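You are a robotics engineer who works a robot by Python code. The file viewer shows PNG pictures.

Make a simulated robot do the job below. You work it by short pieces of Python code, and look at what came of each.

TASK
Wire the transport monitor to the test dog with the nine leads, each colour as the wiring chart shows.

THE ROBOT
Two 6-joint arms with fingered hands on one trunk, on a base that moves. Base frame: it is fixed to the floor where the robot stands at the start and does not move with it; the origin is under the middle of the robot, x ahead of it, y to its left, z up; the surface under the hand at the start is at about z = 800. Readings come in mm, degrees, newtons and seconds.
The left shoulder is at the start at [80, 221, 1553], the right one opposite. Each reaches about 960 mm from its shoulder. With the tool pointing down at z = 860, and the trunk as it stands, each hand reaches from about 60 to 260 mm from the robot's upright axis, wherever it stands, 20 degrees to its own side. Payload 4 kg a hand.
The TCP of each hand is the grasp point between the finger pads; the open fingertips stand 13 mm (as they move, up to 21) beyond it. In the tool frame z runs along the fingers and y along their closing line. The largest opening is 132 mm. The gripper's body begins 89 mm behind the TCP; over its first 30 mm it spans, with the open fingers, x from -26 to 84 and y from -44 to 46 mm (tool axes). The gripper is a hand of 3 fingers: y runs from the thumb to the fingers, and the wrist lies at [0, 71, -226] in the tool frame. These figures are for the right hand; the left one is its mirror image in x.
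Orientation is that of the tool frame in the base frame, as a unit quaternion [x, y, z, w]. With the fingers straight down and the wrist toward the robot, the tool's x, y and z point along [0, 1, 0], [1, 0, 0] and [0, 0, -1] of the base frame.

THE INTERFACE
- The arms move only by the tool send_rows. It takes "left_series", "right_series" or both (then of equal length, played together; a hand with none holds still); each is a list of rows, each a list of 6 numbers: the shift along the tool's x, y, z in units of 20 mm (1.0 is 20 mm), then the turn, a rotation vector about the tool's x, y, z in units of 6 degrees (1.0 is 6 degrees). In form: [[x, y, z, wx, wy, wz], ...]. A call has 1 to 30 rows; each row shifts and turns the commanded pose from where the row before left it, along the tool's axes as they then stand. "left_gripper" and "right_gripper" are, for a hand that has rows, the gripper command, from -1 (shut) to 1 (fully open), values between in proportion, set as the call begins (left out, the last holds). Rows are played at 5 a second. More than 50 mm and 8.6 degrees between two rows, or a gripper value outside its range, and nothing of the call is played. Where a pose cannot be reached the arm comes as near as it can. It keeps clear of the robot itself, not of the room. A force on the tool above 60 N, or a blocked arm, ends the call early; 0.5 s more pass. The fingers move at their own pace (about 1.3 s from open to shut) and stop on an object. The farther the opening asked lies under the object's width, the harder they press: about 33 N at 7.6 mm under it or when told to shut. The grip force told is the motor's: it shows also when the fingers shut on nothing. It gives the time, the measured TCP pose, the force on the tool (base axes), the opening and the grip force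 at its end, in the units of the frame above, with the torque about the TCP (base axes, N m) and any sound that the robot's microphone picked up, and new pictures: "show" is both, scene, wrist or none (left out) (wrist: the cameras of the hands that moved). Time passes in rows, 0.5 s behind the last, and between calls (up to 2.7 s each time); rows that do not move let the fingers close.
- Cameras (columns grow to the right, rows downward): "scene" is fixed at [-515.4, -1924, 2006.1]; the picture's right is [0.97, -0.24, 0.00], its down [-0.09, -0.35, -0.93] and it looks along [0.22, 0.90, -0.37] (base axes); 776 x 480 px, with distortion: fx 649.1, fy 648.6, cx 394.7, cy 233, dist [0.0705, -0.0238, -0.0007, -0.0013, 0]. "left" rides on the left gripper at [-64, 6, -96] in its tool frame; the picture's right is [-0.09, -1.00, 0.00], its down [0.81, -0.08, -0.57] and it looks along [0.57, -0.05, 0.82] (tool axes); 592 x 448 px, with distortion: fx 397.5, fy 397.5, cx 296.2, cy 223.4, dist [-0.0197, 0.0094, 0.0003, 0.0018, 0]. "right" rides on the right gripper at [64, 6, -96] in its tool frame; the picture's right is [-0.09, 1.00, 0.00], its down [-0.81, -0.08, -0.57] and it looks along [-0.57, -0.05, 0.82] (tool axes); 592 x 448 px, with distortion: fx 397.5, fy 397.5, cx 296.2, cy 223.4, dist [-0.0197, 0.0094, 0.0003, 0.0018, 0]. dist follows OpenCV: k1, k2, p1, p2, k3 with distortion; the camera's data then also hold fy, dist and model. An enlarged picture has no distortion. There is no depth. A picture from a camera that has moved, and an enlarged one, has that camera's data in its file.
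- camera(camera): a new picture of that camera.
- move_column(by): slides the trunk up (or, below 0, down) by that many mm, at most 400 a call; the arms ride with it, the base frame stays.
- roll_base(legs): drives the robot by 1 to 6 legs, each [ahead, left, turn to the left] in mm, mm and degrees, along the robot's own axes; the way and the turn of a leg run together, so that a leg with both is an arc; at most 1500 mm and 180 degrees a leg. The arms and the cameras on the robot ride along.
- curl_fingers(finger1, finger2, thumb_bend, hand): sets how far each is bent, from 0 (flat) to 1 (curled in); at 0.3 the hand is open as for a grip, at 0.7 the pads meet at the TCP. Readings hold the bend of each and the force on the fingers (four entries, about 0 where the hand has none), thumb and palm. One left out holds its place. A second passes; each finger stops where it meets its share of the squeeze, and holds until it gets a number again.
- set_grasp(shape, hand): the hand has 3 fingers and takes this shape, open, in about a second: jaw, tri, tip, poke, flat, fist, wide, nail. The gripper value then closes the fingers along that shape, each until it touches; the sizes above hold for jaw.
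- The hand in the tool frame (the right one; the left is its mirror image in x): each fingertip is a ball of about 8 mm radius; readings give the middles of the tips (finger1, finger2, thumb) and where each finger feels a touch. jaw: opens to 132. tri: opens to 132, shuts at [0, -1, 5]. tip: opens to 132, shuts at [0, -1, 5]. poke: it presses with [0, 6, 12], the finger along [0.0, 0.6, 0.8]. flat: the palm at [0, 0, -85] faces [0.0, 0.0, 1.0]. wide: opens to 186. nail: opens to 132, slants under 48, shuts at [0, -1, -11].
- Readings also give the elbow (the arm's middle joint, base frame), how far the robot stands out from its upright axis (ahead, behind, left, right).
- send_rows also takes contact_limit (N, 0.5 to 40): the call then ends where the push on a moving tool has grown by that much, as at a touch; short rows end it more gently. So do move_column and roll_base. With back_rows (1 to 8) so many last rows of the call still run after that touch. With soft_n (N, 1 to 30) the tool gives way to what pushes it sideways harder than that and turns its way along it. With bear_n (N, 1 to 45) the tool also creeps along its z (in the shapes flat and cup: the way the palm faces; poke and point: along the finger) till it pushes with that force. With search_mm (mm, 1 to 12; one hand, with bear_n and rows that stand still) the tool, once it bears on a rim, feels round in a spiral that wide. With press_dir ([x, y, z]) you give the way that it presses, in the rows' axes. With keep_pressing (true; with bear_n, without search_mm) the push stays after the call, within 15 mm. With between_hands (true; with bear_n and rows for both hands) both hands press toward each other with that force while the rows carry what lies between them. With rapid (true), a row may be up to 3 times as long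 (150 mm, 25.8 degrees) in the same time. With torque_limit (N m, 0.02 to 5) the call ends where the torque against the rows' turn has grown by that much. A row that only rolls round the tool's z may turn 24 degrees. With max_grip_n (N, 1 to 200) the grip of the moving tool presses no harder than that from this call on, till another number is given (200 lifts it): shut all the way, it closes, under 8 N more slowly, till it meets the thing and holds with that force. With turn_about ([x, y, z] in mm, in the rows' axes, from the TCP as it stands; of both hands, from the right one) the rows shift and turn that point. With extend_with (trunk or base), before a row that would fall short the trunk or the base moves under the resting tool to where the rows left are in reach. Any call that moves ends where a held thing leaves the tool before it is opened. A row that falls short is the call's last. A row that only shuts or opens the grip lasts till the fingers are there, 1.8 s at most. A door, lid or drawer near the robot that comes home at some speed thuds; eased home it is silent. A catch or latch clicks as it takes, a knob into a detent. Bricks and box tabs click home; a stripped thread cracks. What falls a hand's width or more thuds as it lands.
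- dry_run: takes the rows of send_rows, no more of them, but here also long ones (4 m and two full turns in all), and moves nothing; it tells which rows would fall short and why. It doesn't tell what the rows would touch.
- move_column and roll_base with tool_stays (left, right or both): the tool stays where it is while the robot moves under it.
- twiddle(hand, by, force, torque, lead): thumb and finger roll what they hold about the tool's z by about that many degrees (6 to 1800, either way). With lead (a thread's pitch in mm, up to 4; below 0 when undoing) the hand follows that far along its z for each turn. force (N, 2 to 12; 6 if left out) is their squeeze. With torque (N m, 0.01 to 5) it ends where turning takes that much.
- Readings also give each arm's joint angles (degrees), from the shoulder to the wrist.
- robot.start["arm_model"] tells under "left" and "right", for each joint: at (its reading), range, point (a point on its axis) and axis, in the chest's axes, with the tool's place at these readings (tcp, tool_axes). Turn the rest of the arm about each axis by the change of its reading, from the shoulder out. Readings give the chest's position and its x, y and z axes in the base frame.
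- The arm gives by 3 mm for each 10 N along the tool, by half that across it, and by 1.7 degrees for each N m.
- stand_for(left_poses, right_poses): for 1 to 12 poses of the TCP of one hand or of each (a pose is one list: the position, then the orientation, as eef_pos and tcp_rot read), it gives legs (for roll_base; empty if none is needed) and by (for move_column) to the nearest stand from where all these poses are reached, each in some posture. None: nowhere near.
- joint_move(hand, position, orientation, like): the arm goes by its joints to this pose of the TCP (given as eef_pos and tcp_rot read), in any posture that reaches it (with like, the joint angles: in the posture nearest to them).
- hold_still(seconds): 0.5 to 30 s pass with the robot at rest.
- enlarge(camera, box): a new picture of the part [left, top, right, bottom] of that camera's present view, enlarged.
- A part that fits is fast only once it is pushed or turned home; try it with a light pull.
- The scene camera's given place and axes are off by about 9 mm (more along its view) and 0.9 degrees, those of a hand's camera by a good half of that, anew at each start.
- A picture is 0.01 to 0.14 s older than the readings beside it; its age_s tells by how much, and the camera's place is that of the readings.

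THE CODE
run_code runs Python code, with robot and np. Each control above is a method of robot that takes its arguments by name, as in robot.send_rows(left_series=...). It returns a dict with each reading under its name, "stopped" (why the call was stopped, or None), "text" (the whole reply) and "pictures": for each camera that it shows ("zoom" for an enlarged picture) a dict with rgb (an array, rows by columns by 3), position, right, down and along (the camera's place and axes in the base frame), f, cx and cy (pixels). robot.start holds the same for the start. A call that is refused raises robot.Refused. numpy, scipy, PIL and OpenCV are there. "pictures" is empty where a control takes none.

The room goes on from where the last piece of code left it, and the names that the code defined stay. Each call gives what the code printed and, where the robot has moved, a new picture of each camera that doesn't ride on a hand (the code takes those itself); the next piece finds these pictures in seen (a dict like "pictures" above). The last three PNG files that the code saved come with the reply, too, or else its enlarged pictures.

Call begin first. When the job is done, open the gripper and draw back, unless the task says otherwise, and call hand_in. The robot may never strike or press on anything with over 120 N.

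Request:
begin()

```text
The code runs in /workdir/runs/start0.
clock: 0.0
left_eef_pos: [729.8, 222.0, 1035.0]
left_tcp_rot: [0.686, 0.685, 0.174, 0.175]
left_wrist_force: [-0.5, 1.1, -0.2]
left_ft_torque: [-0.02, 0.01, -0.01]
left_finger_gap: 132.0
left_grasp_force: 0.0
left_shape: jaw
left_bend: [0.3, 0.3, 0.3]
left_finger forces: [0.0, 0.0, 0.0, 0.0, 0.0, 0.0]
left_fingertips: [[-12.0, 73.9, 4.9], [12.5, 73.9, 5.3], [0.1, -75.2, 4.0]]
left_joint angles: [0.0, 36.5, 0.0, 59.3, 0.0, -106.9, 0.0]
left_elbow: [335.3, 220.5, 1272.5]
right_eef_pos: [681.9, -50.3, 1125.9]
right_tcp_rot: [0.707, 0.707, -0.002, -0.002]
right_wrist_force: [-1.3, -0.3, 0.9]
right_ft_torque: [-0.01, -0.02, -0.02]
right_finger_gap: 131.9
right_grasp_force: 0.2
right_shape: jaw
right_bend: [0.3, 0.3, 0.3]
right_finger forces: [0.1, 0.1, 0.1, 0.0, 0.0, 0.0]
right_fingertips: [[11.8, 73.7, 4.4], [-11.6, 74.1, 4.9], [0.9, -75.0, 4.1]]
right_joint angles: [-14.3, 73.7, 0.0, 0.6, 9.9, -113.2, 15.0]
right_elbow: [440.7, -127.4, 1484.9]
trunk travel left (down, up): [-805.0, 35.0]
robot x, y, heading: [-2.7, -0.1, -0.1]
stands out: [815.0, 290.0, 293.0, 307.0]
chest position: [6.4, 0.5, 1552.1]
chest axes: [[1.0, 0.0, -0.004], [0.0, 1.0, -0.0005], [0.004, 0.0005, 1.0]]
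at 0 s; pictures: scene
```

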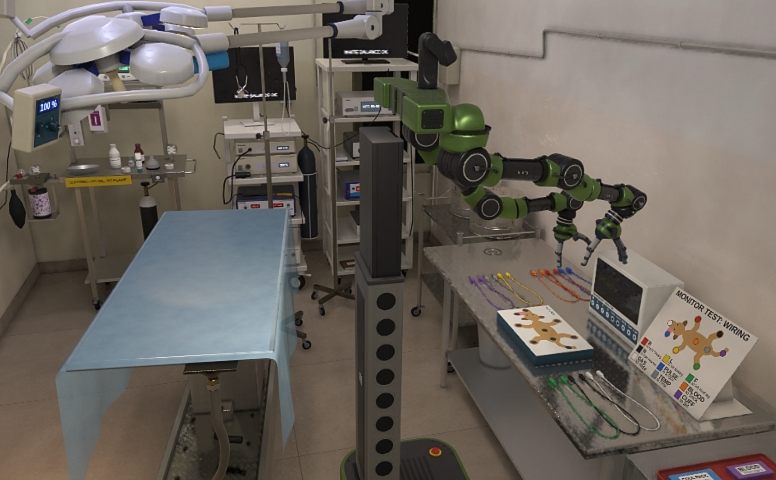

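```python
from PIL import Image
import json
def save(p,name,scale=1):
    im=Image.fromarray(p['rgb'])
    if scale!=1: im=im.resize((int(im.width*scale),int(im.height*scale)),Image.LANCZOS)
    im.save(name)
print(robot.start.keys())
print(robot.start['arm_model'])
r=robot.enlarge(camera='scene',box=[440,220,776,460]); save(r['pictures']['zoom'],'a.png')
print(r['pictures']['zoom']['rgb'].shape)
r=robot.camera(camera='left'); save(r['pictures']['left'],'b.png',1.5)
print({k:v for k,v in r['pictures']['left'].items() if k!='rgb'})
r=robot.camera(camera='right'); save(r['pictures']['right'],'c.png',1.5)
print({k:v for k,v in r['pictures']['right'].items() if k!='rgb'})
```

```text
dict_keys(['stopped', 'text', 'clock', 'left_eef_pos', 'left_tcp_rot', 'left_wrist_force', 'left_ft_torque', 'left_finger_gap', 'left_grasp_force', 'left_shape', 'left_bend', 'left_finger forces', 'left_fingertips', 'left_joint angles', 'left_elbow', 'right_eef_pos', 'right_tcp_rot', 'right_wrist_force', 'right_ft_torque', 'right_finger_gap', 'right_grasp_force', 'right_shape', 'right_bend', 'right_finger forces', 'right_fingertips', 'right_joint angles', 'right_elbow', 'trunk travel left (down, up)', 'robot x, y, heading', 'stands out', 'chest position', 'chest axes', 'pictures', 'arm_model'])
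{'left': {'at': [0.0, 36.47, 0.0, 59.25, 0.0, -106.9, 0.0], 'range': [[-107.0, 107.0], [-66.0, 124.0], [0.0, 0.0], [2.0, 147.0], [-164.0, 164.0], [-115.0, 115.0], [-172.0, 172.0]], 'point': [[73.4, 220.0, 104.2], [73.8, 220.0, 0.6], [141.0, 220.1, -89.6], [328.3, 220.2, -277.4], [441.1, 220.2, -303.8], [672.4, 220.2, -279.7], [659.1, 220.2, -348.4]], 'axis': [[-0.004, -0.0005, 1.0], [0.0, -1.0, -0.0005], [0.0, 0.0, 0.0], [0.0, -1.0, -0.0005], [-0.9946, 0.0, -0.1037], [0.0, -1.0, -0.0005], [0.1899, -0.0005, 0.9818]], 'slides': [False, False, False, False, False, False, False], 'tcp': [720.2, 220.3, -511.2], 'tool_axes': [[0.0, 1.0, 0.0005], [0.8742, -0.0003, 0.4856], [0.4856, 0.0004, -0.8742]]}, 'right': {'at': [-14.29, 73.71, 0.0, 0.61, 9.9, -113.18, 14.99], 'range': [[-107.0, 107.0], [-66.0, 124.0], [0.0, 0.0], [2.0, 147.0], [-164.0, 164.0], [-115.0, 115.0], [-172.0, 172.0]], 'point': [[73.4, -221.7, 103.9], [73.8, -221.6, 0.3], [178.5, -195.0, -30.8], [433.2, -130.1, -66.9], [525.6, -106.6, -132.7], [742.8, -51.3, -194.6], [698.0, -51.3, -248.4]], 'axis': [[0.004, 0.0005, -1.0], [0.2469, -0.969, 0.0005], [0.0, 0.0, 0.0], [0.2469, -0.969, 0.0005], [0.9341, 0.2379, -0.2664], [0.1989, -0.966, -0.1652], [-0.6403, -0.0005, -0.7681]], 'slides': [False, False, False, False, False, False, False], 'tcp': [672.8, -51.4, -420.5], 'tool_axes': [[-0.0003, 1.0, -0.0004], [1.0, 0.0003, 0.0032], [0.0032, -0.0004, -1.0]]}}
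(481, 776, 3)
{'position': array([ 687.7,  158.7, 1121.8]), 'right': array([-0.8739, -0.0916, -0.4775]), 'down': array([-0.3415,  0.8147,  0.4687]), 'along': array([ 0.346 ,  0.5726, -0.7432]), 'f': 397.5, 'cx': 296.2, 'cy': 223.4, 'fy': 397.5, 'dist': array([-0.0197,  0.0094,  0.0003,  0.0018,  0.    ]), 'model': 'radial', 'age_s': 0.046}
{'position': array([ 688.7,   12.7, 1219.4]), 'right': array([ 0.9958, -0.0918, -0.0035]), 'down': array([-0.073 , -0.8131,  0.5776]), 'along': array([-0.056 , -0.5749, -0.8163]), 'f': 397.5, 'cx': 296.2, 'cy': 223.4, 'fy': 397.5, 'dist': array([-0.0197,  0.0094,  0.0003,  0.0018,  0.    ]), 'model': 'radial', 'age_s': 0.049}
at 0 s; pictures: a.png, b.png, c.png
```

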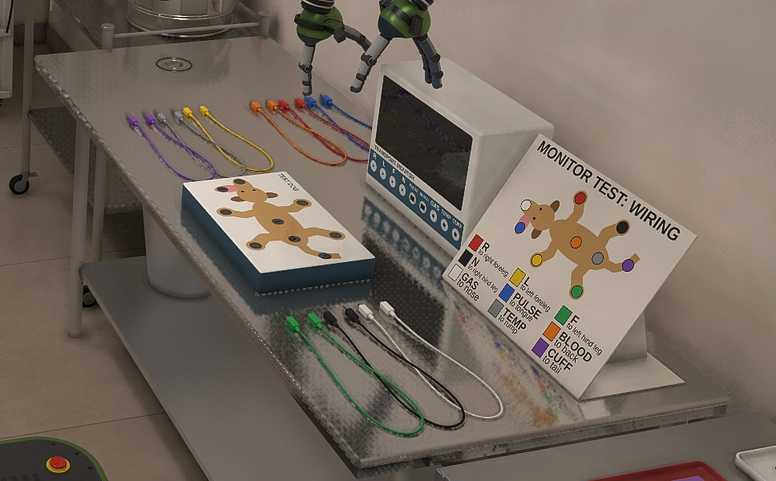

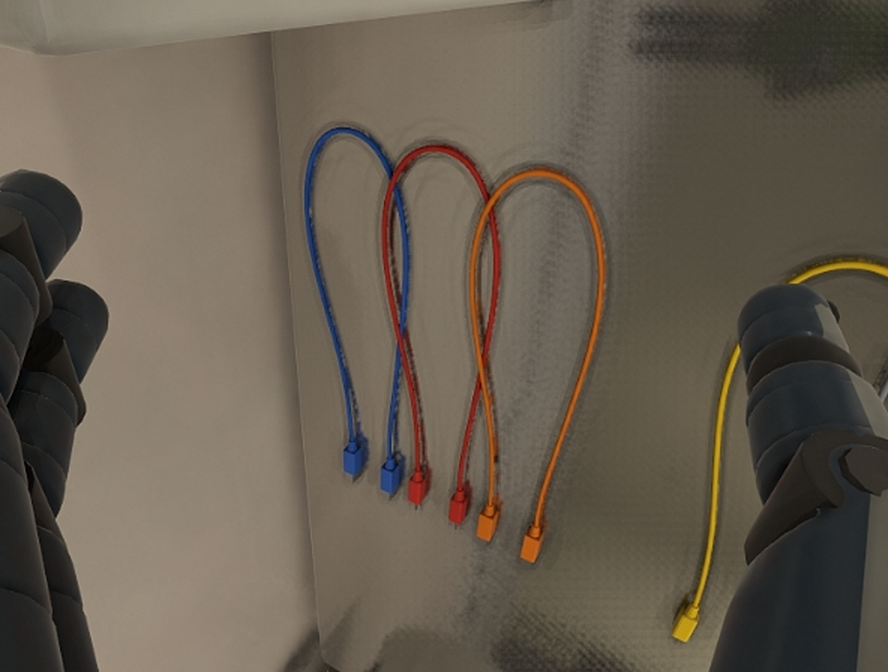

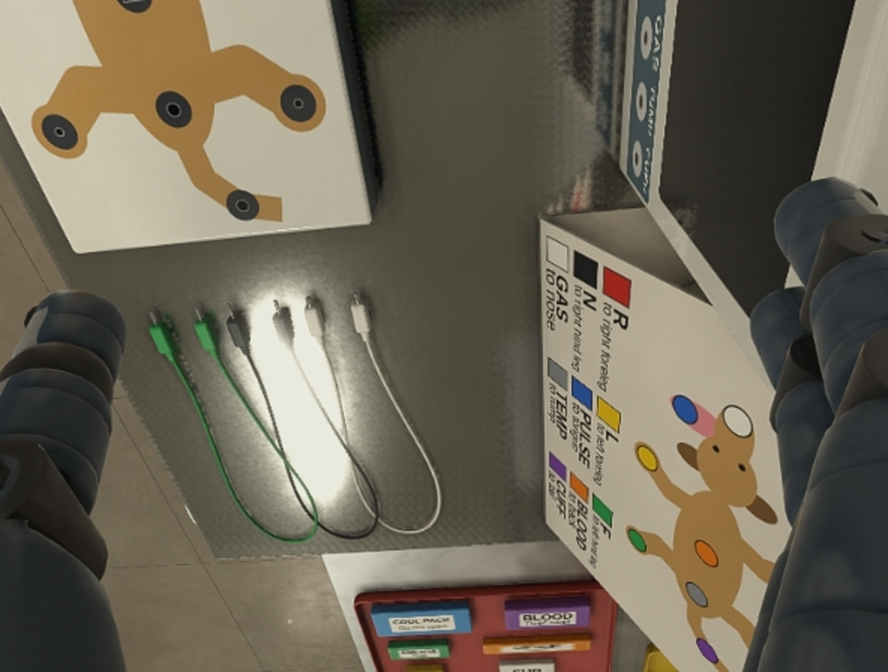

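```python
r=robot.enlarge(camera='scene',box=[620,280,770,430]); save(r['pictures']['zoom'],'a.png',1.5)
print(r['pictures']['zoom']['rgb'].shape)
r=robot.enlarge(camera='scene',box=[570,260,670,360]); save(r['pictures']['zoom'],'b.png',1.5)
r=robot.enlarge(camera='scene',box=[485,295,605,375]); save(r['pictures']['zoom'],'c.png',1.5)
```

```text
(481, 776, 3)
at 0 s; pictures: a.png, b.png, c.png
```

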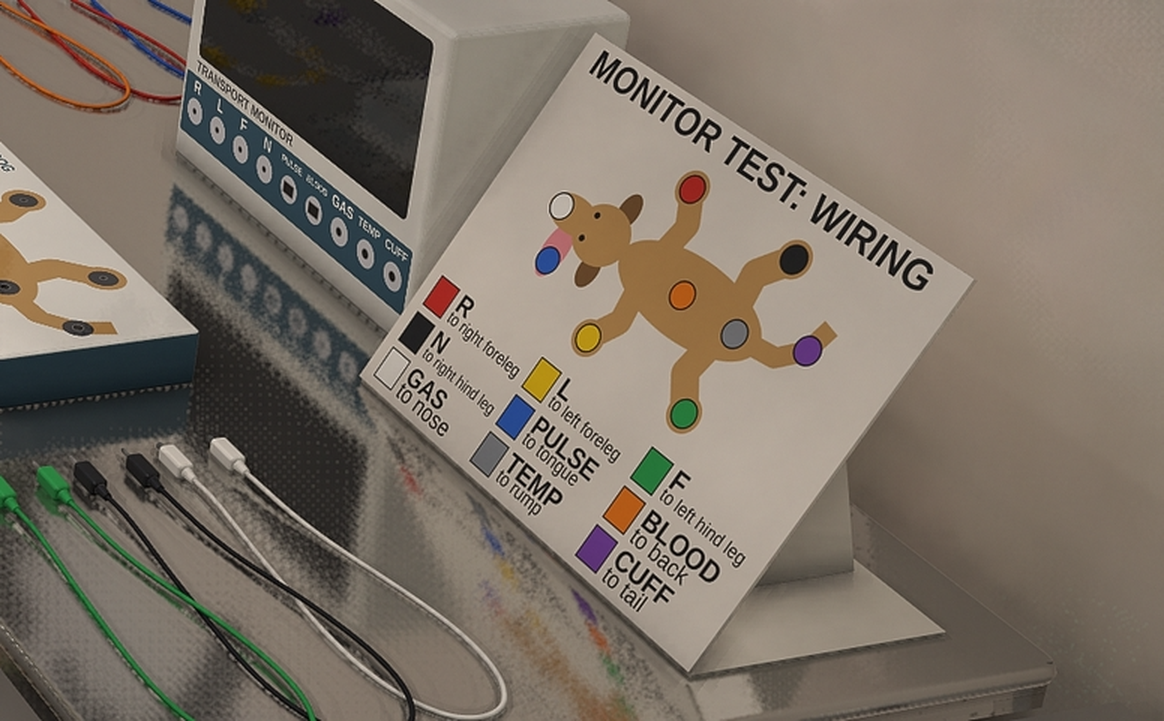

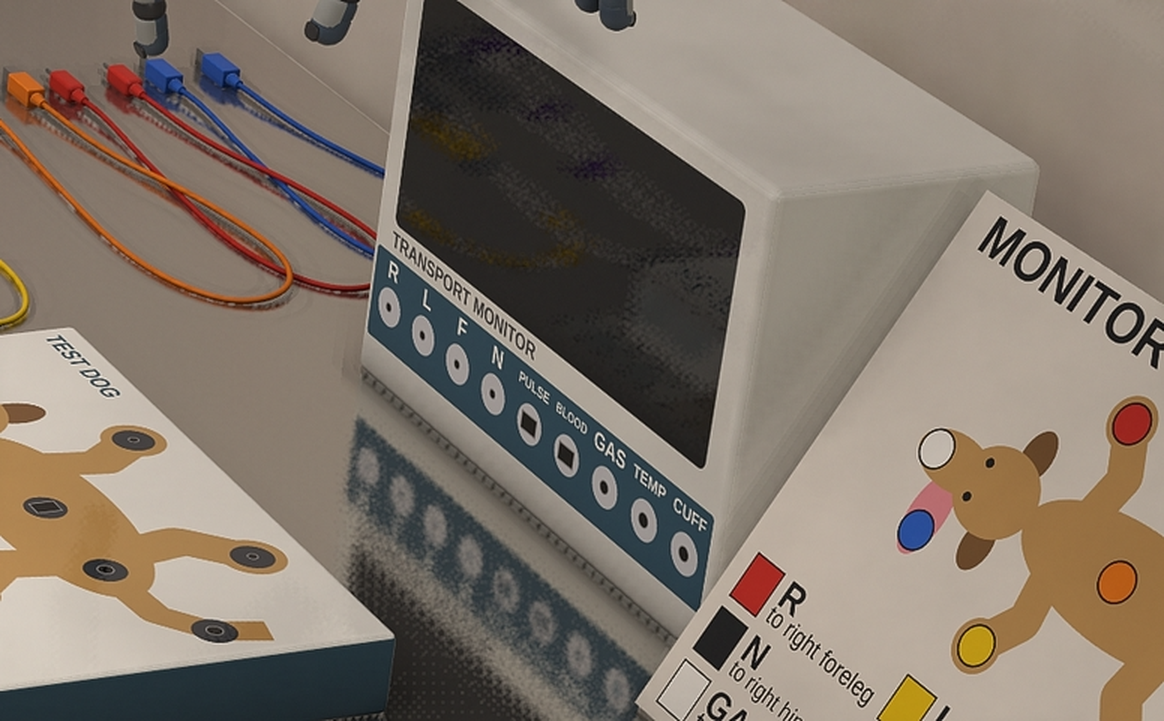

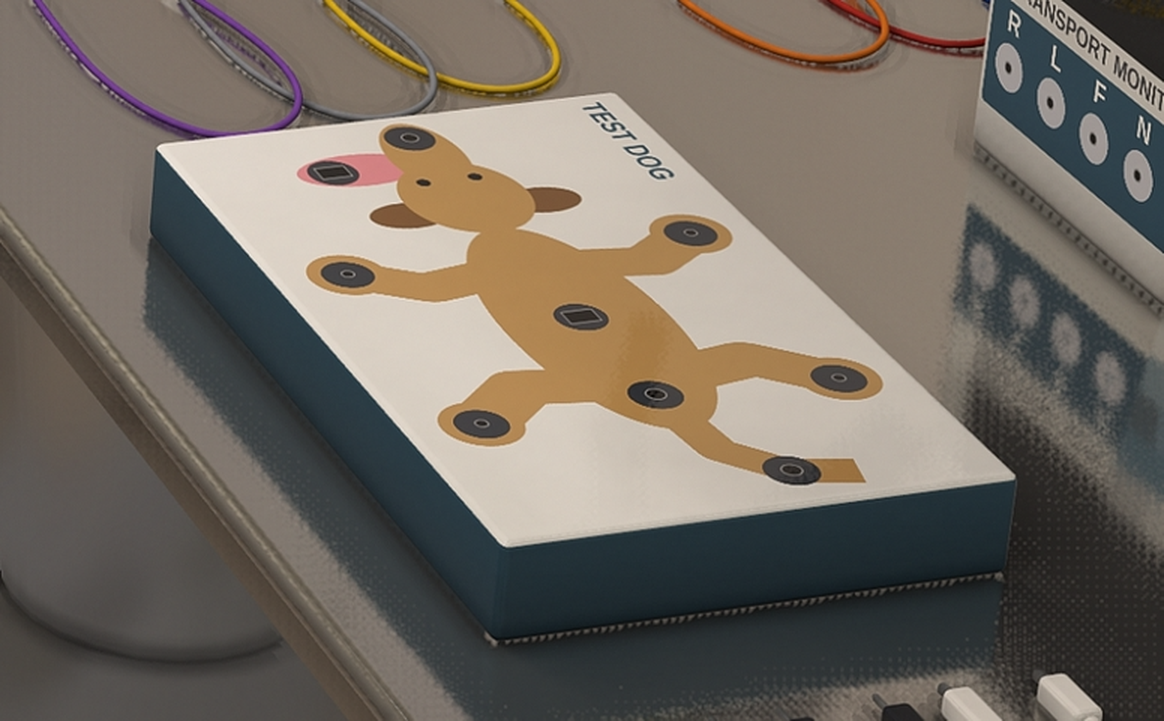

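```python
import time, cv2, pickle
from scipy.spatial.transform import Rotation as Rot, Slerp
from scipy.optimize import least_squares
np.set_printoptions(precision=2,suppress=True,linewidth=150)
def Kd(p):
    K=np.array([[p['f'],0,p['cx']],[0,p.get('fy',p['f']),p['cy']],[0,0,1.]])
    d=np.array(p.get('dist',np.zeros(5)),float) if p.get('dist',None) is not None else np.zeros(5)
    return K,d
def camR(p): return np.array([p['right'],p['down'],p['along']]).T
def ray(p,uv):
    K,d=Kd(p)
    n=cv2.undistortPoints(np.array([[uv]],float),K,d)[0,0]
    v=camR(p)@np.array([n[0],n[1],1]); return np.array(p['position'],float),v/np.linalg.norm(v)
def onz(p,uv,z):
    o,v=ray(p,uv); return o+v*(z-o[2])/v[2]
def proj(p,X):
    K,d=Kd(p); X=np.atleast_2d(np.array(X,float))
    Xc=(X-p['position'])@camR(p)
    return cv2.projectPoints(Xc,np.zeros(3),np.zeros(3),K,d)[0][:,0]
def tri(rays):
    A=np.zeros((3,3));b=np.zeros(3)
    for o,v in rays:
        M=np.eye(3)-np.outer(v,v);A+=M;b+=M@o
    X=np.linalg.solve(A,b)
    return X,[np.linalg.norm(np.cross(X-o,v)) for o,v in rays]
S=robot.start['pictures']['scene']
print({k:v for k,v in S.items() if k!='rgb'})
rl=robot.camera(camera='left'); rr=robot.camera(camera='right')
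print(rl.keys()); print(rl['text'])
L0=rl['pictures']['left'];R0=rr['pictures']['right']
for n,uv in dict(blue1=(353,460),blue2=(391,475),red1=(417,487),red2=(458,505),or1=(488,523),or2=(532,545),yel=(686,622),blueloop=(340,128),orloop=(540,172)).items():
    print(n,onz(L0,np.array(uv)/1.5,806))
for n,uv in dict(g1=(162,338),g2=(206,335),k1=(240,332),k2=(283,326),w1=(316,322),w2=(361,318),wloop=(410,532),chart0=(541,215),chart1=(546,522)).items():
    print(n,onz(R0,np.array(uv)/1.5,806))
for n,uv in dict(lh=(59,131),rump=(174,109),rh=(298,103),tail=(243,205),c1=(77,252),c2=(371,221)).items():
    print(n,onz(R0,np.array(uv)/1.5,840))
```

```text
{'position': array([ -515.4, -1924. ,  2006.1]), 'right': array([ 0.97, -0.24,  0.  ]), 'down': array([-0.09, -0.35, -0.93]), 'along': array([ 0.22,  0.9 , -0.37]), 'f': 649.1, 'cx': 394.7, 'cy': 233.0, 'fy': 648.6, 'dist': array([ 0.07, -0.02, -0.  , -0.  ,  0.  ]), 'model': 'radial', 'age_s': 0.031}
dict_keys(['stopped', 'text', 'taken', 'pictures'])
taken
blue1 [913.41 577.29 806.  ]
blue2 [871.79 571.83 806.  ]
red1 [844.66 570.5  806.  ]
red2 [804.06 567.42 806.  ]
or1 [775.01 571.08 806.  ]
or2 [734.96 571.12 806.  ]
yel [610.26 571.48 806.  ]
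blueloop [925.22 275.65 806.  ]
orloop [787.36 270.16 806.  ]
g1 [ 418.34 -259.76  806.  ]
g2 [ 457.4  -260.11  806.  ]
k1 [ 487.48 -259.68  806.  ]
k2 [ 525.66 -256.92  806.  ]
w1 [ 554.38 -255.42  806.  ]
w2 [ 592.76 -254.85  806.  ]
wloop [ 597.57 -542.04  806.  ]
chart0 [ 741.95 -175.93  806.  ]
chart1 [ 747.87 -537.43  806.  ]
lh [433.48 -74.65 840.  ]
rump [511.49 -68.68 840.  ]
rh [589.11 -72.59 840.  ]
tail [ 536.43 -134.56  840.  ]
c1 [ 406.79 -158.21  840.  ]
c2 [ 621.26 -154.25  840.  ]
at 0 s; pictures: none, as the robot has not moved
```

```python
ST=dict(robot.start)
def upd(r):
    for k,v in r.items():
        if k!='pictures': ST[k]=v
    return r
def pose(h): return np.array(ST[h+'_eef_pos'],float),Rot.from_quat(ST[h+'_tcp_rot']).as_matrix()
AM=robot.start['arm_model']
def chest():
    return np.array(ST['chest position'],float),np.array(ST['chest axes'],float).T
def fk_chest(h,q,allpts=False):
    m=AM[h]; R=np.eye(3);t=np.zeros(3);pts=[]
    for i in range(7):
        a=np.array(m['axis'][i]);p=np.array(m['point'][i])
        pts.append(R@p+t)
        if np.linalg.norm(a)<.5: continue
        Ri=Rot.from_rotvec(a/np.linalg.norm(a)*np.radians(q[i]-m['at'][i])).as_matrix()
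        t=R@(p-Ri@p)+t; R=R@Ri
    P=R@np.array(m['tcp'])+t; Rt=R@np.array(m['tool_axes']).T
    return (P,Rt,np.array(pts)) if allpts else (P,Rt)
def fk(h,q,ch=None):
    c,C=ch if ch is not None else chest(); P,R,pts=fk_chest(h,q,True)
    return c+C@P,C@R,c+pts@C.T
for h in ['left','right']:
    print(fk(h,ST[h+'_joint angles'])[:2],pose(h))
for s in ['tip','nail','tri','jaw']:
    r=upd(robot.set_grasp(shape=s,hand='right'))
    print(s,r['right_fingertips'],r['right_finger_gap'],r['right_bend'])
    for g in [-0.5,-0.8,-1]:
        r=upd(robot.send_rows(right_series=[[0]*6]*3,right_gripper=g))
        print('  ',g,r['right_fingertips'],r['right_finger_gap'],r['right_bend'],r['right_grasp_force'])
        if g==-0.8 and s!='tri':
            save(robot.camera(camera='right')['pictures']['right'],s+'.png',1.0)
print(r['text'])
```

```text
(array([ 725.03,  220.54, 1038.59]), array([[ 0.  ,  0.88,  0.48],
       [ 1.  , -0.  , -0.  ],
       [ 0.  ,  0.48, -0.88]])) (array([ 729.8,  222. , 1035. ]), array([[ 0.  ,  0.88,  0.48],
       [ 1.  , -0.  , -0.  ],
       [-0.  ,  0.48, -0.88]]))
(array([ 677.28,  -51.08, 1128.81]), array([[-0.,  1., -0.],
       [ 1.,  0., -0.],
       [-0., -0., -1.]])) (array([ 681.9,  -50.3, 1125.9]), array([[ 0.  ,  1.  , -0.01],
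       [ 1.  ,  0.  ,  0.  ],
       [ 0.  , -0.01, -1.  ]]))
tip [[11.8, 73.7, 4.4], [-11.6, 74.1, 4.9], [0.9, -75.0, 4.1]] 131.9 [0.3, 0.3, 0.3]
   -0.5 [[11.5, 24.7, 4.6], [-12.0, 23.6, 5.0], [-0.4, -24.3, 4.3]] 31.2 [0.6, 0.6, 0.6] 0.0
   -0.8 [[11.9, 14.4, 4.8], [-12.1, 14.5, 4.7], [-0.2, -16.1, 3.9]] 13.5 [0.66, 0.66, 0.66] 0.1
   -1 [[12.1, -1.9, 1.9], [-12.5, -2.5, 2.7], [1.0, 2.0, 0.1]] 0.0 [0.75, 0.75, 0.75] 33.2
nail [[11.6, 70.6, 6.5], [-11.9, 70.2, 6.7], [-0.2, -72.3, 5.9]] 131.3 [0.32, 0.32, 0.3]
   -0.5 [[12.6, 23.7, -11.4], [-11.4, 23.5, -10.9], [-0.2, -25.5, -11.8]] 33.2 [0.65, 0.65, 0.48] 0.1
   -0.8 [[12.3, 14.3, -11.0], [-12.0, 14.1, -10.8], [0.5, -14.7, -11.8]] 12.6 [0.72, 0.72, 0.52] 0.0
   -1 [[12.2, 2.7, -11.8], [-12.5, 2.0, -12.0], [-0.6, -0.2, -16.3]] 0.0 [0.77, 0.77, 0.63] 33.4
tri [[11.1, 67.4, 7.2], [-11.5, 68.4, 6.7], [-0.5, -72.8, 5.6]] 130.2 [0.34, 0.34, 0.3]
   -0.5 [[12.0, 24.5, 4.9], [-11.4, 23.6, 4.3], [-0.4, -25.8, 3.6]] 32.0 [0.6, 0.6, 0.6] 0.0
   -0.8 [[12.3, 14.3, 5.0], [-11.7, 13.3, 5.2], [-0.3, -14.6, 4.0]] 13.9 [0.66, 0.66, 0.66] 0.1
   -1 [[12.5, -1.5, 2.3], [-11.7, -1.1, 2.2], [0.1, 1.5, -1.1]] 0.0 [0.74, 0.74, 0.77] 33.0
jaw [[12.2, 70.1, 6.2], [-12.2, 69.9, 6.9], [0.3, -70.2, 6.4]] 131.7 [0.32, 0.32, 0.3]
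   -0.5 [[12.6, 24.1, 4.8], [-12.3, 24.0, 6.0], [0.1, -25.5, 3.4]] 33.5 [0.6, 0.6, 0.6] 0.1
   -0.8 [[11.2, 14.2, 5.1], [-11.7, 14.2, 5.0], [-0.1, -15.4, 3.7]] 11.9 [0.66, 0.66, 0.67] 0.0
   -1 [[12.4, -0.3, 2.2], [-11.8, -0.5, 1.9], [0.2, 1.9, -0.7]] 0.0 [0.74, 0.74, 0.75] 33.0
clock: 27.2
left_eef_pos: [730.1, 221.8, 1034.8]
left_tcp_rot: [0.686, 0.685, 0.174, 0.174]
left_wrist_force: [-0.4, 0.3, 0.4]
left_mean force: [-0.04, 0.06, -0.08]
left_ft_torque: [-0.01, 0.01, 0.03]
left_finger_gap: 132.0
left_grasp_force: 0.0
left_shape: jaw
left_bend: [0.3, 0.3, 0.3]
left_finger forces: [0.0, 0.1, 0.0, 0.1, 0.0, 0.0]
left_fingertips: [[-12.0, 73.9, 4.9], [12.5, 73.9, 5.3], [0.1, -75.2, 4.0]]
left_joint angles: [0.0, 36.6, 0.0, 59.0, 0.0, -106.9, 0.0]
left_elbow: [331.8, 220.0, 1271.7]
right_eef_pos: [681.7, -50.0, 1126.2]
right_tcp_rot: [0.707, 0.708, -0.003, -0.002]
right_wrist_force: [-0.3, 0.9, 0.2]
right_mean force: [-0.2, 0.01, 0.22]
right_ft_torque: [-0.01, -0.03, -0.05]
right_finger_gap: 0.0
right_grasp_force: 33.0
right_shape: jaw
right_bend: [0.74, 0.74, 0.75]
right_finger forces: [0.1, 0.0, 0.0, 0.1, 0.0, 0.0]
right_fingertips: [[12.4, -0.3, 2.2], [-11.8, -0.5, 1.9], [0.2, 1.9, -0.7]]
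right_joint angles: [-14.3, 73.6, 0.0, 0.9, 9.9, -113.5, 15.1]
right_elbow: [437.9, -128.8, 1484.0]
right joints allow a turn about the tool's z of: [0.0, -30.0]
trunk travel left (down, up): [-805.0, 35.0]
robot x, y, heading: [-2.7, -0.1, -0.1]
stands out: [815.0, 290.0, 293.0, 307.0]
chest position: [6.4, 0.5, 1552.1]
chest axes: [[1.0, 0.0, -0.004], [0.0, 1.0, -0.0005], [0.004, 0.0005, 1.0]]
at 27 s; pictures: scene, tip.png, nail.png, jaw.png
```

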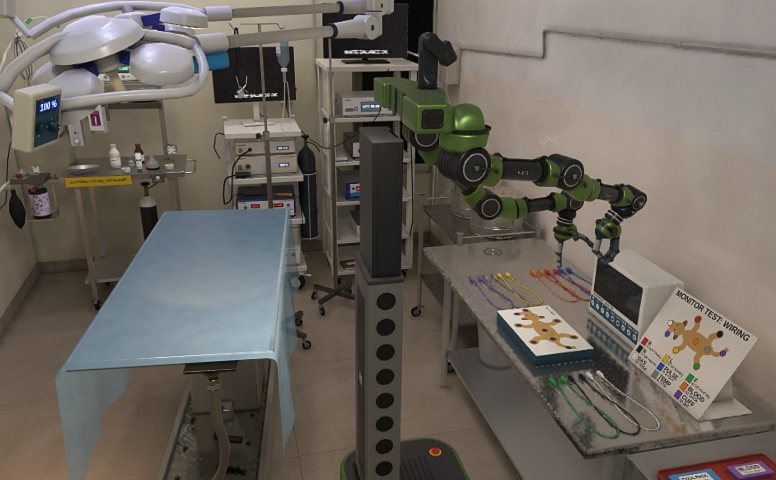

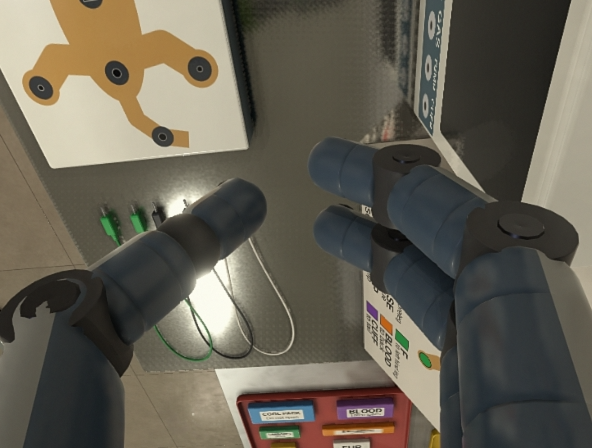

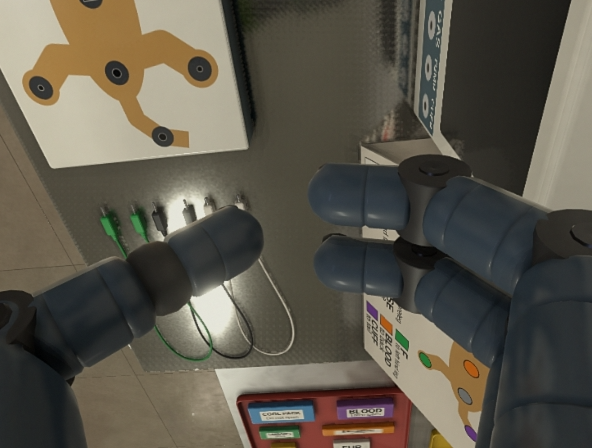

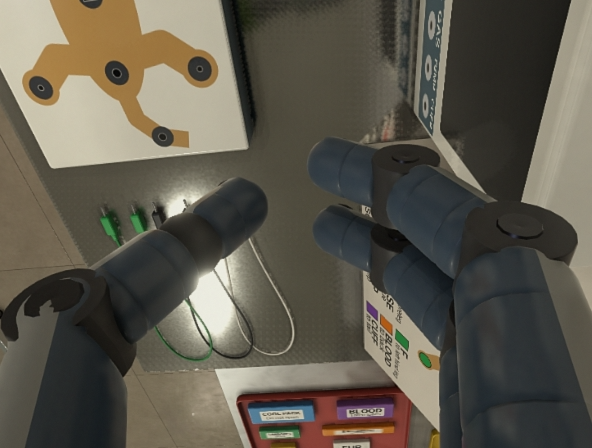

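```python
IDX=[0,1,3,4,5,6]
def ik(h,P,R,ch=None,q0=None,n=12,seed=0):
    m=AM[h]; lo=np.array([m['range'][i][0] for i in IDX]); hi=np.array([m['range'][i][1] for i in IDX])
    ch=ch if ch is not None else chest()
    def f(x):
        q=np.zeros(7);q[IDX]=x; p,r,_=fk(h,q,ch)
        return np.r_[p-P,Rot.from_matrix(R.T@r).as_rotvec()*300]
    rng=np.random.default_rng(seed); out=[]
    starts=[np.clip(np.array(q0,float)[IDX],lo+.01,hi-.01)] if q0 is not None else []
    if q0 is None or n>1: starts+=[lo+(hi-lo)*(0.15+0.7*rng.random(6)) for _ in range(n)]
    for s in starts:
        r=least_squares(f,s,bounds=(lo,hi),max_nfev=40)
        if r.cost<2:
            q=np.zeros(7);q[IDX]=r.x
            if not any(np.abs(q-o[0]).max()<3 for o in out): out.append((q,min((r.x-lo).min(),(hi-r.x).min())))
    return out
def frame(z,x=None,y=None):
    z=np.array(z,float);z/=np.linalg.norm(z)
    if x is not None:
        x=np.array(x,float);x=x-z*(x@z);x/=np.linalg.norm(x);y=np.cross(z,x)
    else:
        y=np.array(y,float);y=y-z*(y@z);y/=np.linalg.norm(y);x=np.cross(y,z)
    return np.array([x,y,z]).T
def rv(axis,deg):
    a=np.array(axis,float);return Rot.from_rotvec(a/np.linalg.norm(a)*np.radians(deg)).as_matrix()
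def mkrows(p0,R0,way,step=25,ang=6,nmin=1,n=None):
    rows=[];p,R=p0,R0
    for P1,R1 in way:
        w=Rot.from_matrix(R.T@R1).as_rotvec(); d=np.array(P1,float)-p
        k=n or max(nmin,int(np.ceil(max(np.linalg.norm(d)/step,np.degrees(np.linalg.norm(w))/ang))))
        for i in range(k):
            rows.append(np.r_[R.T@(d/k)/20,np.degrees(w/k)/6].tolist())
            p=p+d/k;R=R@Rot.from_rotvec(w/k).as_matrix()
    return rows
def brief(h,r=None):
    p,R=pose(h)
    print(h,'p',p,'z',R[:,2],'x',R[:,0],'F',ST[h+'_wrist_force'],'gap',ST[h+'_finger_gap'],'gf',ST[h+'_grasp_force'],'q',np.round(ST[h+'_joint angles']).astype(int),'stop:',ST.get('stopped'))
def extra(r):
    for l in r['text'].split('\n'):
        if not l.startswith(('left_','right_','clock','trunk travel','robot x','stands out','chest ','left joints','right joints')): print('   >',l)
def go(h,P=None,R=None,via=(),step=25,ang=6,grip=None,quiet=False,**kw):
    p0,R0=pose(h)
    P=p0 if P is None else np.array(P,float); R=R0 if R is None else R
    rows=mkrows(p0,R0,list(via)+[(P,R)],step,ang)
    for i in range(0,len(rows),30):
        a={h+'_series':rows[i:i+30]}
        if grip is not None: a[h+'_gripper']=grip
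        r=upd(robot.send_rows(**a,**kw))
        if not quiet: extra(r)
        if r['stopped']: break
    if not quiet:
        p,Rn=pose(h); brief(h); print('   err',p-P,np.degrees(Rot.from_matrix(R.T@Rn).magnitude()).round(2))
    return r
def jm(h,P,R,like=None):
    kw={} if like is None else dict(like=[float(v) for v in like])
    r=upd(robot.joint_move(hand=h,position=[float(v) for v in P],orientation=Rot.from_matrix(R).as_quat().tolist(),**kw)); extra(r); brief(h); return r
t=time.time()
c,C=chest()
for cz in [1400,1300,1200]:
    ch=(np.array([6,0,cz]),np.eye(3))
    for nm,P,R in [('down,y-back',[520,-200,950],frame([0,0,-1],y=[-1,0,0])),('down,y-fwd',[520,-200,950],frame([0,0,-1],y=[1,0,0])),('down,x-back',[700,0,860],frame([0,0,-1],x=[-1,0,0])),('down,x-fwd',[700,0,860],frame([0,0,-1],x=[1,0,0]))]:
        print(cz,nm,[(q.round(),round(mg)) for q,mg in ik('right',np.array(P),R,ch,n=6)])
print(time.time()-t)
```

```text
1400 down,y-back []
1400 down,y-fwd []
1400 down,x-back []
1400 down,x-fwd [(array([ -14.,   49.,    0.,   31., -139.,   73.,  -86.]), 25), (array([-14.,  49.,   0.,  31.,  41., -73.,  94.]), 29)]
1300 down,y-back []
1300 down,y-fwd []
1300 down,x-back [(array([-25.,  62.,   0.,  22., 144., 101., 114.]), 14), (array([ -25.,   62.,    0.,   22.,  -36., -101.,  -66.]), 14)]
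1300 down,x-fwd [(array([ -14.,   45.,    0.,   54., -141.,   89.,  -73.]), 23), (array([-14.,  45.,   0.,  54.,  39., -89., 107.]), 26)]
1200 down,y-back []
1200 down,y-fwd []
1200 down,x-back []
1200 down,x-fwd [(array([ -14.,   49.,    0.,   64., -141.,   99.,  -65.]), 16), (array([-14.,  49.,   0.,  64.,  39., -99., 115.]), 16)]
5.137217044830322
at 27 s; pictures: none, as the robot has not moved
```

```python
for h,P,R in [('right',[520,-200,1250],frame([0.3,0,-1],x=[-1,0,0])),('right',[520,-200,1250],frame([0,0,-1],x=[1,0,0])),('left',[520,250,1250],frame([0.3,0,-1],x=[1,0,0])),('left',[520,250,1250],frame([0.0,0,-1],x=[-1,0,0]))]:
    print(h,R[:,0],[(q.round(),round(mg)) for q,mg in ik(h,np.array(P),R,n=8)])
```

```text
right [-0.96  0.   -0.29] []
right [1. 0. 0.] []
left [0.96 0.   0.29] []
left [-1.  0.  0.] []
at 27 s; pictures: none, as the robot has not moved
```

```python
for h,P,R in [('right',[520,-200,1100],frame([0.3,0,-1],x=[-1,0,0])),('right',[520,-200,1100],frame([0,0,-1],x=[1,0,0])),('right',[600,-100,1100],frame([0,0,-1],x=[1,0,0])),('right',[600,-100,1100],frame([0.3,0,-1],x=[-1,0,0])),('left',[600,250,1100],frame([0.3,0,-1],x=[1,0,0])),('left',[600,250,1100],frame([0.0,0,-1],x=[-1,0,0]))]:
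    print(h,P,R[:,0],[(q.round(),round(mg)) for q,mg in ik(h,np.array(P),R,n=8)])
# analytic-ish fast IK check via wrist point
for h in ['left','right']:
    P,R,pts=fk_chest(h,[0,0,0,0,0,0,0],True); print(h,P,'\n',R,'\n',pts)
    P,R,pts=fk_chest(h,[0,90,0,0,0,0,0],True); print(h,P,'\n',R,'\n',pts)
```

```text
right [520, -200, 1100] [-0.96  0.   -0.29] [(array([ -14.,    5.,    0.,  115.,  -45., -108.,  -89.]), 7), (array([-14.,   5.,   0., 115., 135., 108.,  91.]), 7)]
right [520, -200, 1100] [1. 0. 0.] [(array([   6.,   13.,    0.,  105., -135.,  115.,  -75.]), 0), (array([   6.,   13.,    0.,  105.,   45., -115.,  105.]), 0)]
right [600, -100, 1100] [1. 0. 0.] [(array([  -6.,   25.,    0.,   88., -139.,  104.,  -71.]), 11), (array([  -6.,   25.,    0.,   88.,   41., -104.,  109.]), 11)]
right [600, -100, 1100] [-0.96  0.   -0.29] [(array([ -23.,   20.,    0.,   93.,  -46., -110.,  -79.]), 5), (array([-23.,  20.,   0.,  93., 134., 110., 101.]), 5)]
left [600, 250, 1100] [0.96 0.   0.29] [(array([  -5.,   15.,    0.,  101.,  -42., -100.,  -93.]), 15), (array([ -5.,  15.,   0., 101., 138., 100.,  87.]), 15)]
left [600, 250, 1100] [-1.  0.  0.] [(array([  11.,   26.,    0.,   86., -136.,  114.,  -83.]), 1), (array([  11.,   26.,    0.,   86.,   44., -114.,   97.]), 1)]
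left [ 168.41  220.51 -934.23] 
 [[ 0.    0.76  0.65]
 [ 1.   -0.    0.  ]
 [ 0.    0.65 -0.76]] 
 [[  73.4   220.    104.2 ]
 [  73.8   220.      0.6 ]
 [  74.23  220.11 -111.88]
 [ 113.22  220.25 -374.23]
 [  75.71  220.29 -483.84]
 [  76.63  220.42 -716.39]
 [  76.91  220.42 -786.37]]
left [1008.63  220.     95.21] 
 [[ 0.   -0.65  0.76]
 [ 1.   -0.   -0.  ]
 [ 0.    0.76  0.65]] 
 [[ 73.4  220.   104.2 ]
 [ 73.8  220.     0.6 ]
 [186.28 220.05   1.03]
 [448.63 220.04  40.02]
 [558.24 220.05   2.51]
 [790.79 220.06   3.43]
 [860.77 220.02   3.71]]
right [ 168.51 -221.16 -934.59] 
 [[-0.    0.76  0.65]
 [ 1.   -0.    0.  ]
 [ 0.    0.65 -0.76]] 
 [[  73.4  -221.7   103.9 ]
 [  73.81 -221.6     0.3 ]
 [  74.26 -221.6  -112.11]
 [ 113.34 -221.44 -374.53]
 [  75.75 -221.4  -484.1 ]
 [  76.73 -221.29 -716.62]
 [  77.06 -221.23 -786.63]]
right [1008.7  -221.61   94.99] 
 [[-0.   -0.65  0.76]
 [ 1.   -0.   -0.  ]
 [ 0.    0.76  0.65]] 
 [[  73.4  -221.7   103.9 ]
 [  73.81 -221.6     0.3 ]
 [ 186.23 -221.65    0.75]
 [ 448.64 -221.62   39.83]
 [ 558.21 -221.61    2.24]
 [ 790.73 -221.59    3.22]
 [ 860.74 -221.56    3.55]]
at 27 s; pictures: none, as the robot has not moved
```

```python
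def Ry(a): c,s=np.cos(a),np.sin(a); return np.array([[c,0,s],[0,1,0],[-s,0,c]])
def Rz(a): c,s=np.cos(a),np.sin(a); return np.array([[c,-s,0],[s,c,0],[0,0,1]])
def Rx(a): c,s=np.cos(a),np.sin(a); return np.array([[1,0,0],[0,c,-s],[0,s,c]])
Z0={}
for h in ['left','right']:
    P,R,pts=fk_chest(h,[0,90,0,0,0,0,0],True)
    Z0[h]=dict(R0=R,wt=R.T@(pts[5]-P),sh=pts[1],u=pts[3]-pts[1],f=pts[5]-pts[3])
def wrap(a): return (a+180)%360-180
LO=np.array([-107,-66,0,2,-164,-115,-172.]);HI=np.array([107,124,0,147,164,115,172.])
def aik(h,P,R,ch=None):
    c,C=ch if ch is not None else chest(); z=Z0[h]
    Pc=C.T@(np.array(P,float)-c);Rc=C.T@R
    W=Pc+Rc@z['wt']-z['sh']
    yaw=np.arctan2(W[1],W[0]); r=np.hypot(W[0],W[1]); d=np.hypot(r,W[2])
    l1=np.hypot(z['u'][0],z['u'][2]);l2=np.hypot(z['f'][0],z['f'][2])
    a1=np.arctan2(z['u'][2],z['u'][0]);a2=np.arctan2(z['f'][2],z['f'][0])
    cs=(d*d-l1*l1-l2*l2)/(2*l1*l2)
    if abs(cs)>1: return []
    out=[]
    e=np.arccos(cs)
    th1=np.arctan2(W[2],r)-np.arctan2(l2*np.sin(e),l1+l2*np.cos(e))
    q2=th1-a1; q4=e-(a2-a1)
    M=(Rz(yaw)@Ry(-(q2+q4))).T@Rc@z['R0'].T
    b=np.arccos(np.clip(M[0,0],-1,1))
    for sg in (1,-1):
        bb=sg*b
        a=np.arctan2(sg*M[1,0],-sg*M[2,0]); g=np.arctan2(sg*M[0,1],sg*M[0,2])
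        s=1 if h=='left' else -1
        q=np.degrees([s*yaw,q2+np.pi/2,0,q4,-s*a,-bb,-s*g]) if h=='left' else np.degrees([-yaw,q2+np.pi/2,0,q4,a,-bb,g])
        q=wrap(q); mg=np.minimum(q-LO,HI-q)[IDX].min()
        out.append((q,mg))
    return sorted(out,key=lambda t:-t[1])
for h in ['left','right']:
    for q in ([10,40,0,60,30,-80,50],[-20,20,0,80,-100,60,-120]):
        P,R,_=fk(h,q); print(h,q,aik(h,P,R))
```

```text
left [10, 40, 0, 60, 30, -80, 50] [(array([ 10.  ,  40.  ,   0.  ,  60.01,  30.21, -79.95,  49.88]), np.float64(35.05330573778686)), (array([  10.  ,   40.  ,    0.  ,   60.01, -149.79,   79.95, -130.12]), np.float64(14.211710093245557))]
left [-20, 20, 0, 80, -100, 60, -120] [(array([-19.92,  19.97,   0.  ,  80.  ,  80.28, -60.16,  59.62]), np.float64(54.83569582195912)), (array([ -19.92,   19.97,    0.  ,   80.  ,  -99.72,   60.16, -120.38]), np.float64(51.623623509489505))]
right [10, 40, 0, 60, 30, -80, 50] [(array([  9.97,  39.99,   0.  ,  60.  ,  30.25, -79.93,  49.85]), np.float64(35.0659794012238)), (array([   9.97,   39.99,    0.  ,   60.  , -149.75,   79.93, -130.15]), np.float64(14.252880347359763))]
right [-20, 20, 0, 80, -100, 60, -120] [(array([-19.98,  19.98,   0.  ,  80.01,  80.32, -60.12,  59.58]), np.float64(54.881047058431946)), (array([ -19.98,   19.98,    0.  ,   80.01,  -99.68,   60.12, -120.42]), np.float64(51.58261770390938))]
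at 27 s; pictures: none, as the robot has not moved
```

```python
upd(robot.send_rows(right_series=[[0]*6]*3,right_gripper=1))
Rn=frame([0.9,0,-0.45],x=[0,1,0])
for h,P in [('left',[700,330,1300]),('right',[700,-250,1300])]:
    print(aik(h,P,Rn))
go('left',[700,330,1300],Rn,via=[([700,260,1110],frame([0.7,0,-0.7],x=[0,1,0]))])
go('right',[700,-250,1300],Rn,via=[([682,-100,1180],frame([0.5,0,-0.8],x=[0,1,0]))])
r=upd(robot.move_column(by=-170)); extra(r); brief('left');brief('right'); print(chest())
```

```text
[(array([  13.68,   27.18,    0.  ,  110.65,    5.92, -114.87,  -10.07]), np.float64(0.1268550246171145)), (array([  13.68,   27.18,    0.  ,  110.65, -174.08,  114.87,  169.93]), np.float64(-10.076230748060652))]
[(array([   3.67,   25.79,    0.  ,  113.18,    1.64, -115.57,   -2.67]), np.float64(-0.5744691987418378)), (array([   3.67,   25.79,    0.  ,  113.18, -178.36,  115.57,  177.33]), np.float64(-14.359216405741051))]
left p [ 696.3  329.2 1301.6] z [ 0.9   0.   -0.44] x [-0.  1.  0.] F [-0.2, -0.1, 0.1] gap 132.0 gf 0.2 q [  14   26    0  113    6 -116  -10] stop: None
   err [-3.7 -0.8  1.6] 0.35
   > right hand out of reach, approached as far as the arm can: row 1 (row 1: joint 3, 5 at its end (1 is at the shoulder); short by 12.0 mm and 5.0 degrees)
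right p [ 683.7  -50.8 1126.9] z [-0.01 -0.   -1.  ] x [-0.  1. -0.] F [0.5, -0.7, 0.2] gap 132.0 gf 0.0 q [ -14   72    0    4   10 -115   15] stop: None
   err [ -16.3  199.2 -173.1] 63.84
left p [ 694.6  330.  1131.4] z [ 0.9   0.   -0.44] x [-0.  1. -0.] F [-0.1, -0.5, -0.5] gap 132.0 gf 0.1 q [  14   26    0  113    6 -115  -10] stop: None
right p [681.6 -50.4 957.9] z [-0. -0. -1.] x [-0.  1. -0.] F [0.3, -0.4, 0.1] gap 132.0 gf 0.0 q [ -14   72    0    5   10 -115   15] stop: None
(array([   3.9,    1. , 1385.8]), array([[ 1.,  0.,  0.],
       [ 0.,  1.,  0.],
       [-0., -0.,  1.]]))
at 36 s; pictures: scene
```

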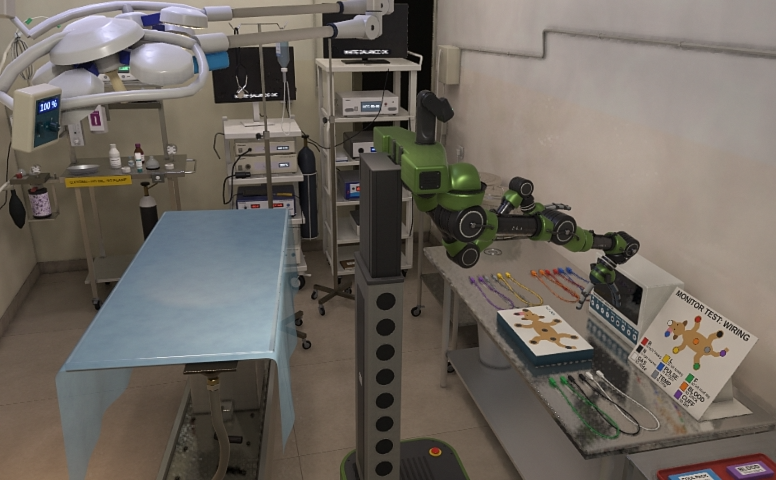

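```python
print(ST['right_finger forces'],ST['stopped']); print(r['text'][-600:])
r=robot.enlarge(camera='scene',box=[560,220,700,360]); save(r['pictures']['zoom'],'a.png',1.0)
R1=robot.camera(camera='right')['pictures']['right']; save(R1,'b.png',1.5)
L1=robot.camera(camera='left')['pictures']['left']; save(L1,'c.png',1.0)
```

```text
[0.0, 0.0, 0.0, 0.0, 0.0, 0.1] None
1]
right_ft_torque: [0.04, 0.0, 0.01]
right_finger_gap: 132.0
right_grasp_force: 0.0
right_shape: jaw
right_bend: [0.3, 0.3, 0.3]
right_finger forces: [0.0, 0.0, 0.0, 0.0, 0.0, 0.1]
right_fingertips: [[11.8, 74.0, 4.9], [-11.2, 73.7, 5.1], [-0.5, -75.0, 3.8]]
right_joint angles: [-14.3, 71.5, 0.0, 5.0, 10.0, -115.3, 15.4]
right_elbow: [436.5, -129.9, 1300.4]
trunk travel left (down, up): [-635.0, 205.0]
robot x, y, heading: [-2.7, -0.1, -0.1]
stands out: [816.0, 290.0, 374.0, 307.0]
chest position: [3.9, 1.0, 1385.8]
chest axes: [[1.0, 0.0, -0.0034], [0.0, 1.0, -0.0007], [0.0034, 0.0007, 1.0]]
at 36 s; pictures: a.png, b.png, c.png
```

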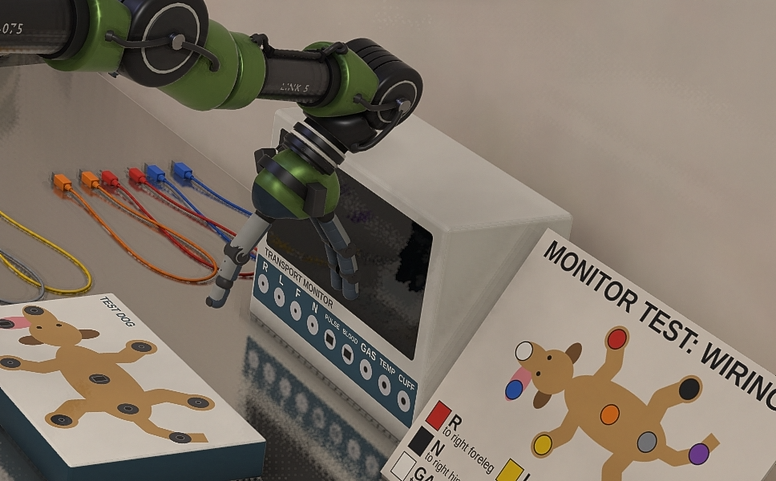

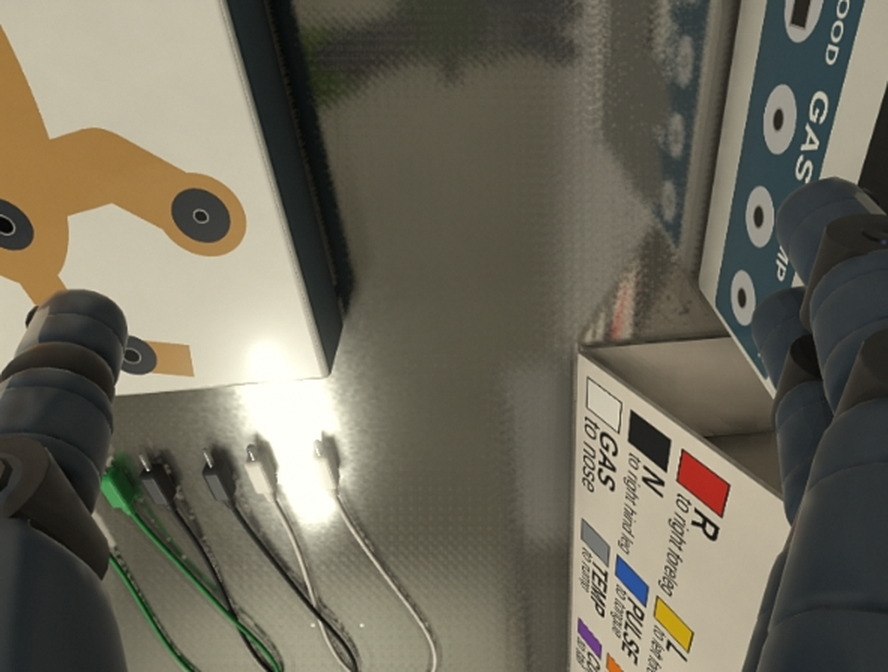

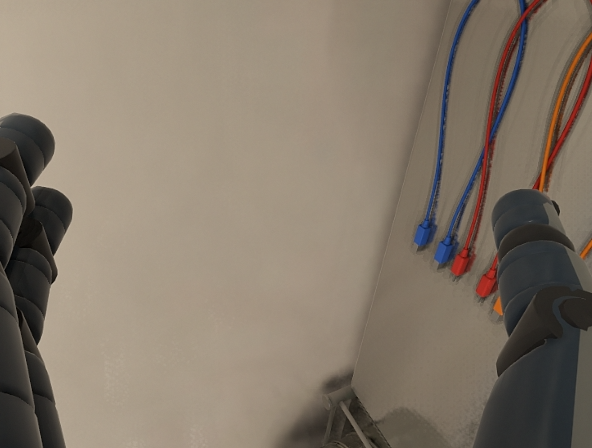

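```python
for n,a,b in [('GAS',(646,38),(778,119)),('TEMP',(641,102),(758,216)),('CUFF',(637,159),(742,298)),('RH',(298,103),(201,215)),('w2',(361,318),(326,472)),('dogc',(371,221),(329,376)),('chart',(541,215),(580,349))]:
    print(n,tri([ray(R0,np.array(a)/1.5),ray(R1,np.array(b)/1.5)]))
class Abort(Exception): pass
def pathcheck(h,way,ch=None,p0=None,R0_=None,q=None,verbose=False):
    if p0 is None: p0,R0_=pose(h)
    if q is None: q=np.array(ST[h+'_joint angles'],float)
    p,R=p0,R0_; worst=999; jump=0; qs=[]
    for P1,R1_ in way:
        w=Rot.from_matrix(R.T@R1_).as_rotvec(); d=np.array(P1,float)-p
        k=max(1,int(np.ceil(max(np.linalg.norm(d)/15,np.degrees(np.linalg.norm(w))/4))))
        for i in range(k):
            p=p+d/k;R=R@Rot.from_rotvec(w/k).as_matrix()
            s=aik(h,p,R,ch)
            if not s: return -999,999,q
            qn,mg=min(s,key=lambda t:np.abs(t[0]-q).sum())
            jump=max(jump,np.abs(qn-q).max()); q=qn; worst=min(worst,mg)
            if verbose: print(p.round(),q.round(),round(mg))
    return worst,jump,q
def go(h,P=None,R=None,via=(),step=25,ang=6,grip=None,quiet=False,minmg=0.5,okstop=False,**kw):
    p0,R0_=pose(h)
    P=p0 if P is None else np.array(P,float); R=R0_ if R is None else R
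    way=list(via)+[(P,R)]
    mg,jump,q=pathcheck(h,way)
    if mg<minmg or jump>45: raise Abort(f'path check {h}: margin {mg:.1f} jump {jump:.1f} q {q.round()}')
    rows=mkrows(p0,R0_,way,step,ang)
    for i in range(0,len(rows),30):
        a={h+'_series':rows[i:i+30]}
        if grip is not None: a[h+'_gripper']=grip
        r=upd(robot.send_rows(**a,**kw))
        bad=r['stopped'] or 'out of reach' in r['text']
        if not quiet or bad: extra(r)
        if bad:
            brief(h)
            if okstop and 'out of reach' not in r['text']: return r
            raise Abort('stopped: '+str(r['stopped']))
    p,Rn=pose(h)
    if not quiet:
        brief(h); print('   err',p-P,np.degrees(Rot.from_matrix(R.T@Rn).magnitude()).round(2))
    return r
print(pathcheck('right',[([620,-50,975],frame([0.05,0,-1],x=[0,1,0])),([600,-80,1000],frame([0.5,0,-0.8],x=[0,1,0]))],verbose=True))
```

```text
GAS (array([798.31, -56.16, 837.76]), [np.float64(0.38763902242253495), np.float64(0.3876390224224391)])
TEMP (array([798.02, -91.74, 839.87]), [np.float64(0.5856396159916166), np.float64(0.5856396159917205)])
CUFF (array([ 797.53, -126.26,  843.32]), [np.float64(0.8860912441000356), np.float64(0.8860912441000232)])
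RH (array([590.46, -69.97, 847.76]), [np.float64(1.104347330941275), np.float64(1.1043473309413552)])
w2 (array([ 592.42, -252.83,  808.57]), [np.float64(0.9936816055143523), np.float64(0.9936816055142345)])
dogc (array([ 621.01, -152.19,  843.79]), [np.float64(1.0057322243424278), np.float64(1.005732224342306)])
chart (array([ 741.2 , -177.39,  803.41]), [np.float64(1.1176157429787388), np.float64(1.117615742978595)])
[669. -50. 961.] [ -14.   59.    0.   32.   12. -128.   19.] -13
[657. -50. 965.] [ -15.   53.    0.   43.   13. -133.   20.] -18
[645. -50. 968.] [ -15.   50.    0.   51.   14. -137.   22.] -22
[632. -50. 972.] [ -15.   47.    0.   57.   15. -140.   24.] -25
[620. -50. 975.] [ -16.   44.    0.   63.   16. -142.   25.] -27
[617. -54. 978.] [ -16.   41.    0.   69.   14. -142.   25.] -27
[615. -58. 981.] [ -16.   38.    0.   75.   13. -142.   24.] -27
[612. -61. 984.] [ -16.   36.    0.   81.   11. -141.   23.] -26
[610. -65. 987.] [ -16.   33.    0.   86.   10. -140.   23.] -25
[607. -69. 991.] [ -16.   31.    0.   90.    8. -139.   22.] -24
[605. -72. 994.] [ -17.   28.    0.   95.    6. -137.   21.] -22
[602. -76. 997.] [ -17.   26.    0.   99.    5. -136.   20.] -21
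[ 600.  -80. 1000.] [ -17.   24.    0.  103.    3. -134.   19.] -19
(np.float64(-26.927498206859212), np.float64(26.641750232792077), array([ -16.9 ,   23.59,    0.  ,  102.55,    3.27, -133.77,   18.98]))
at 36 s; pictures: none, as the robot has not moved
```

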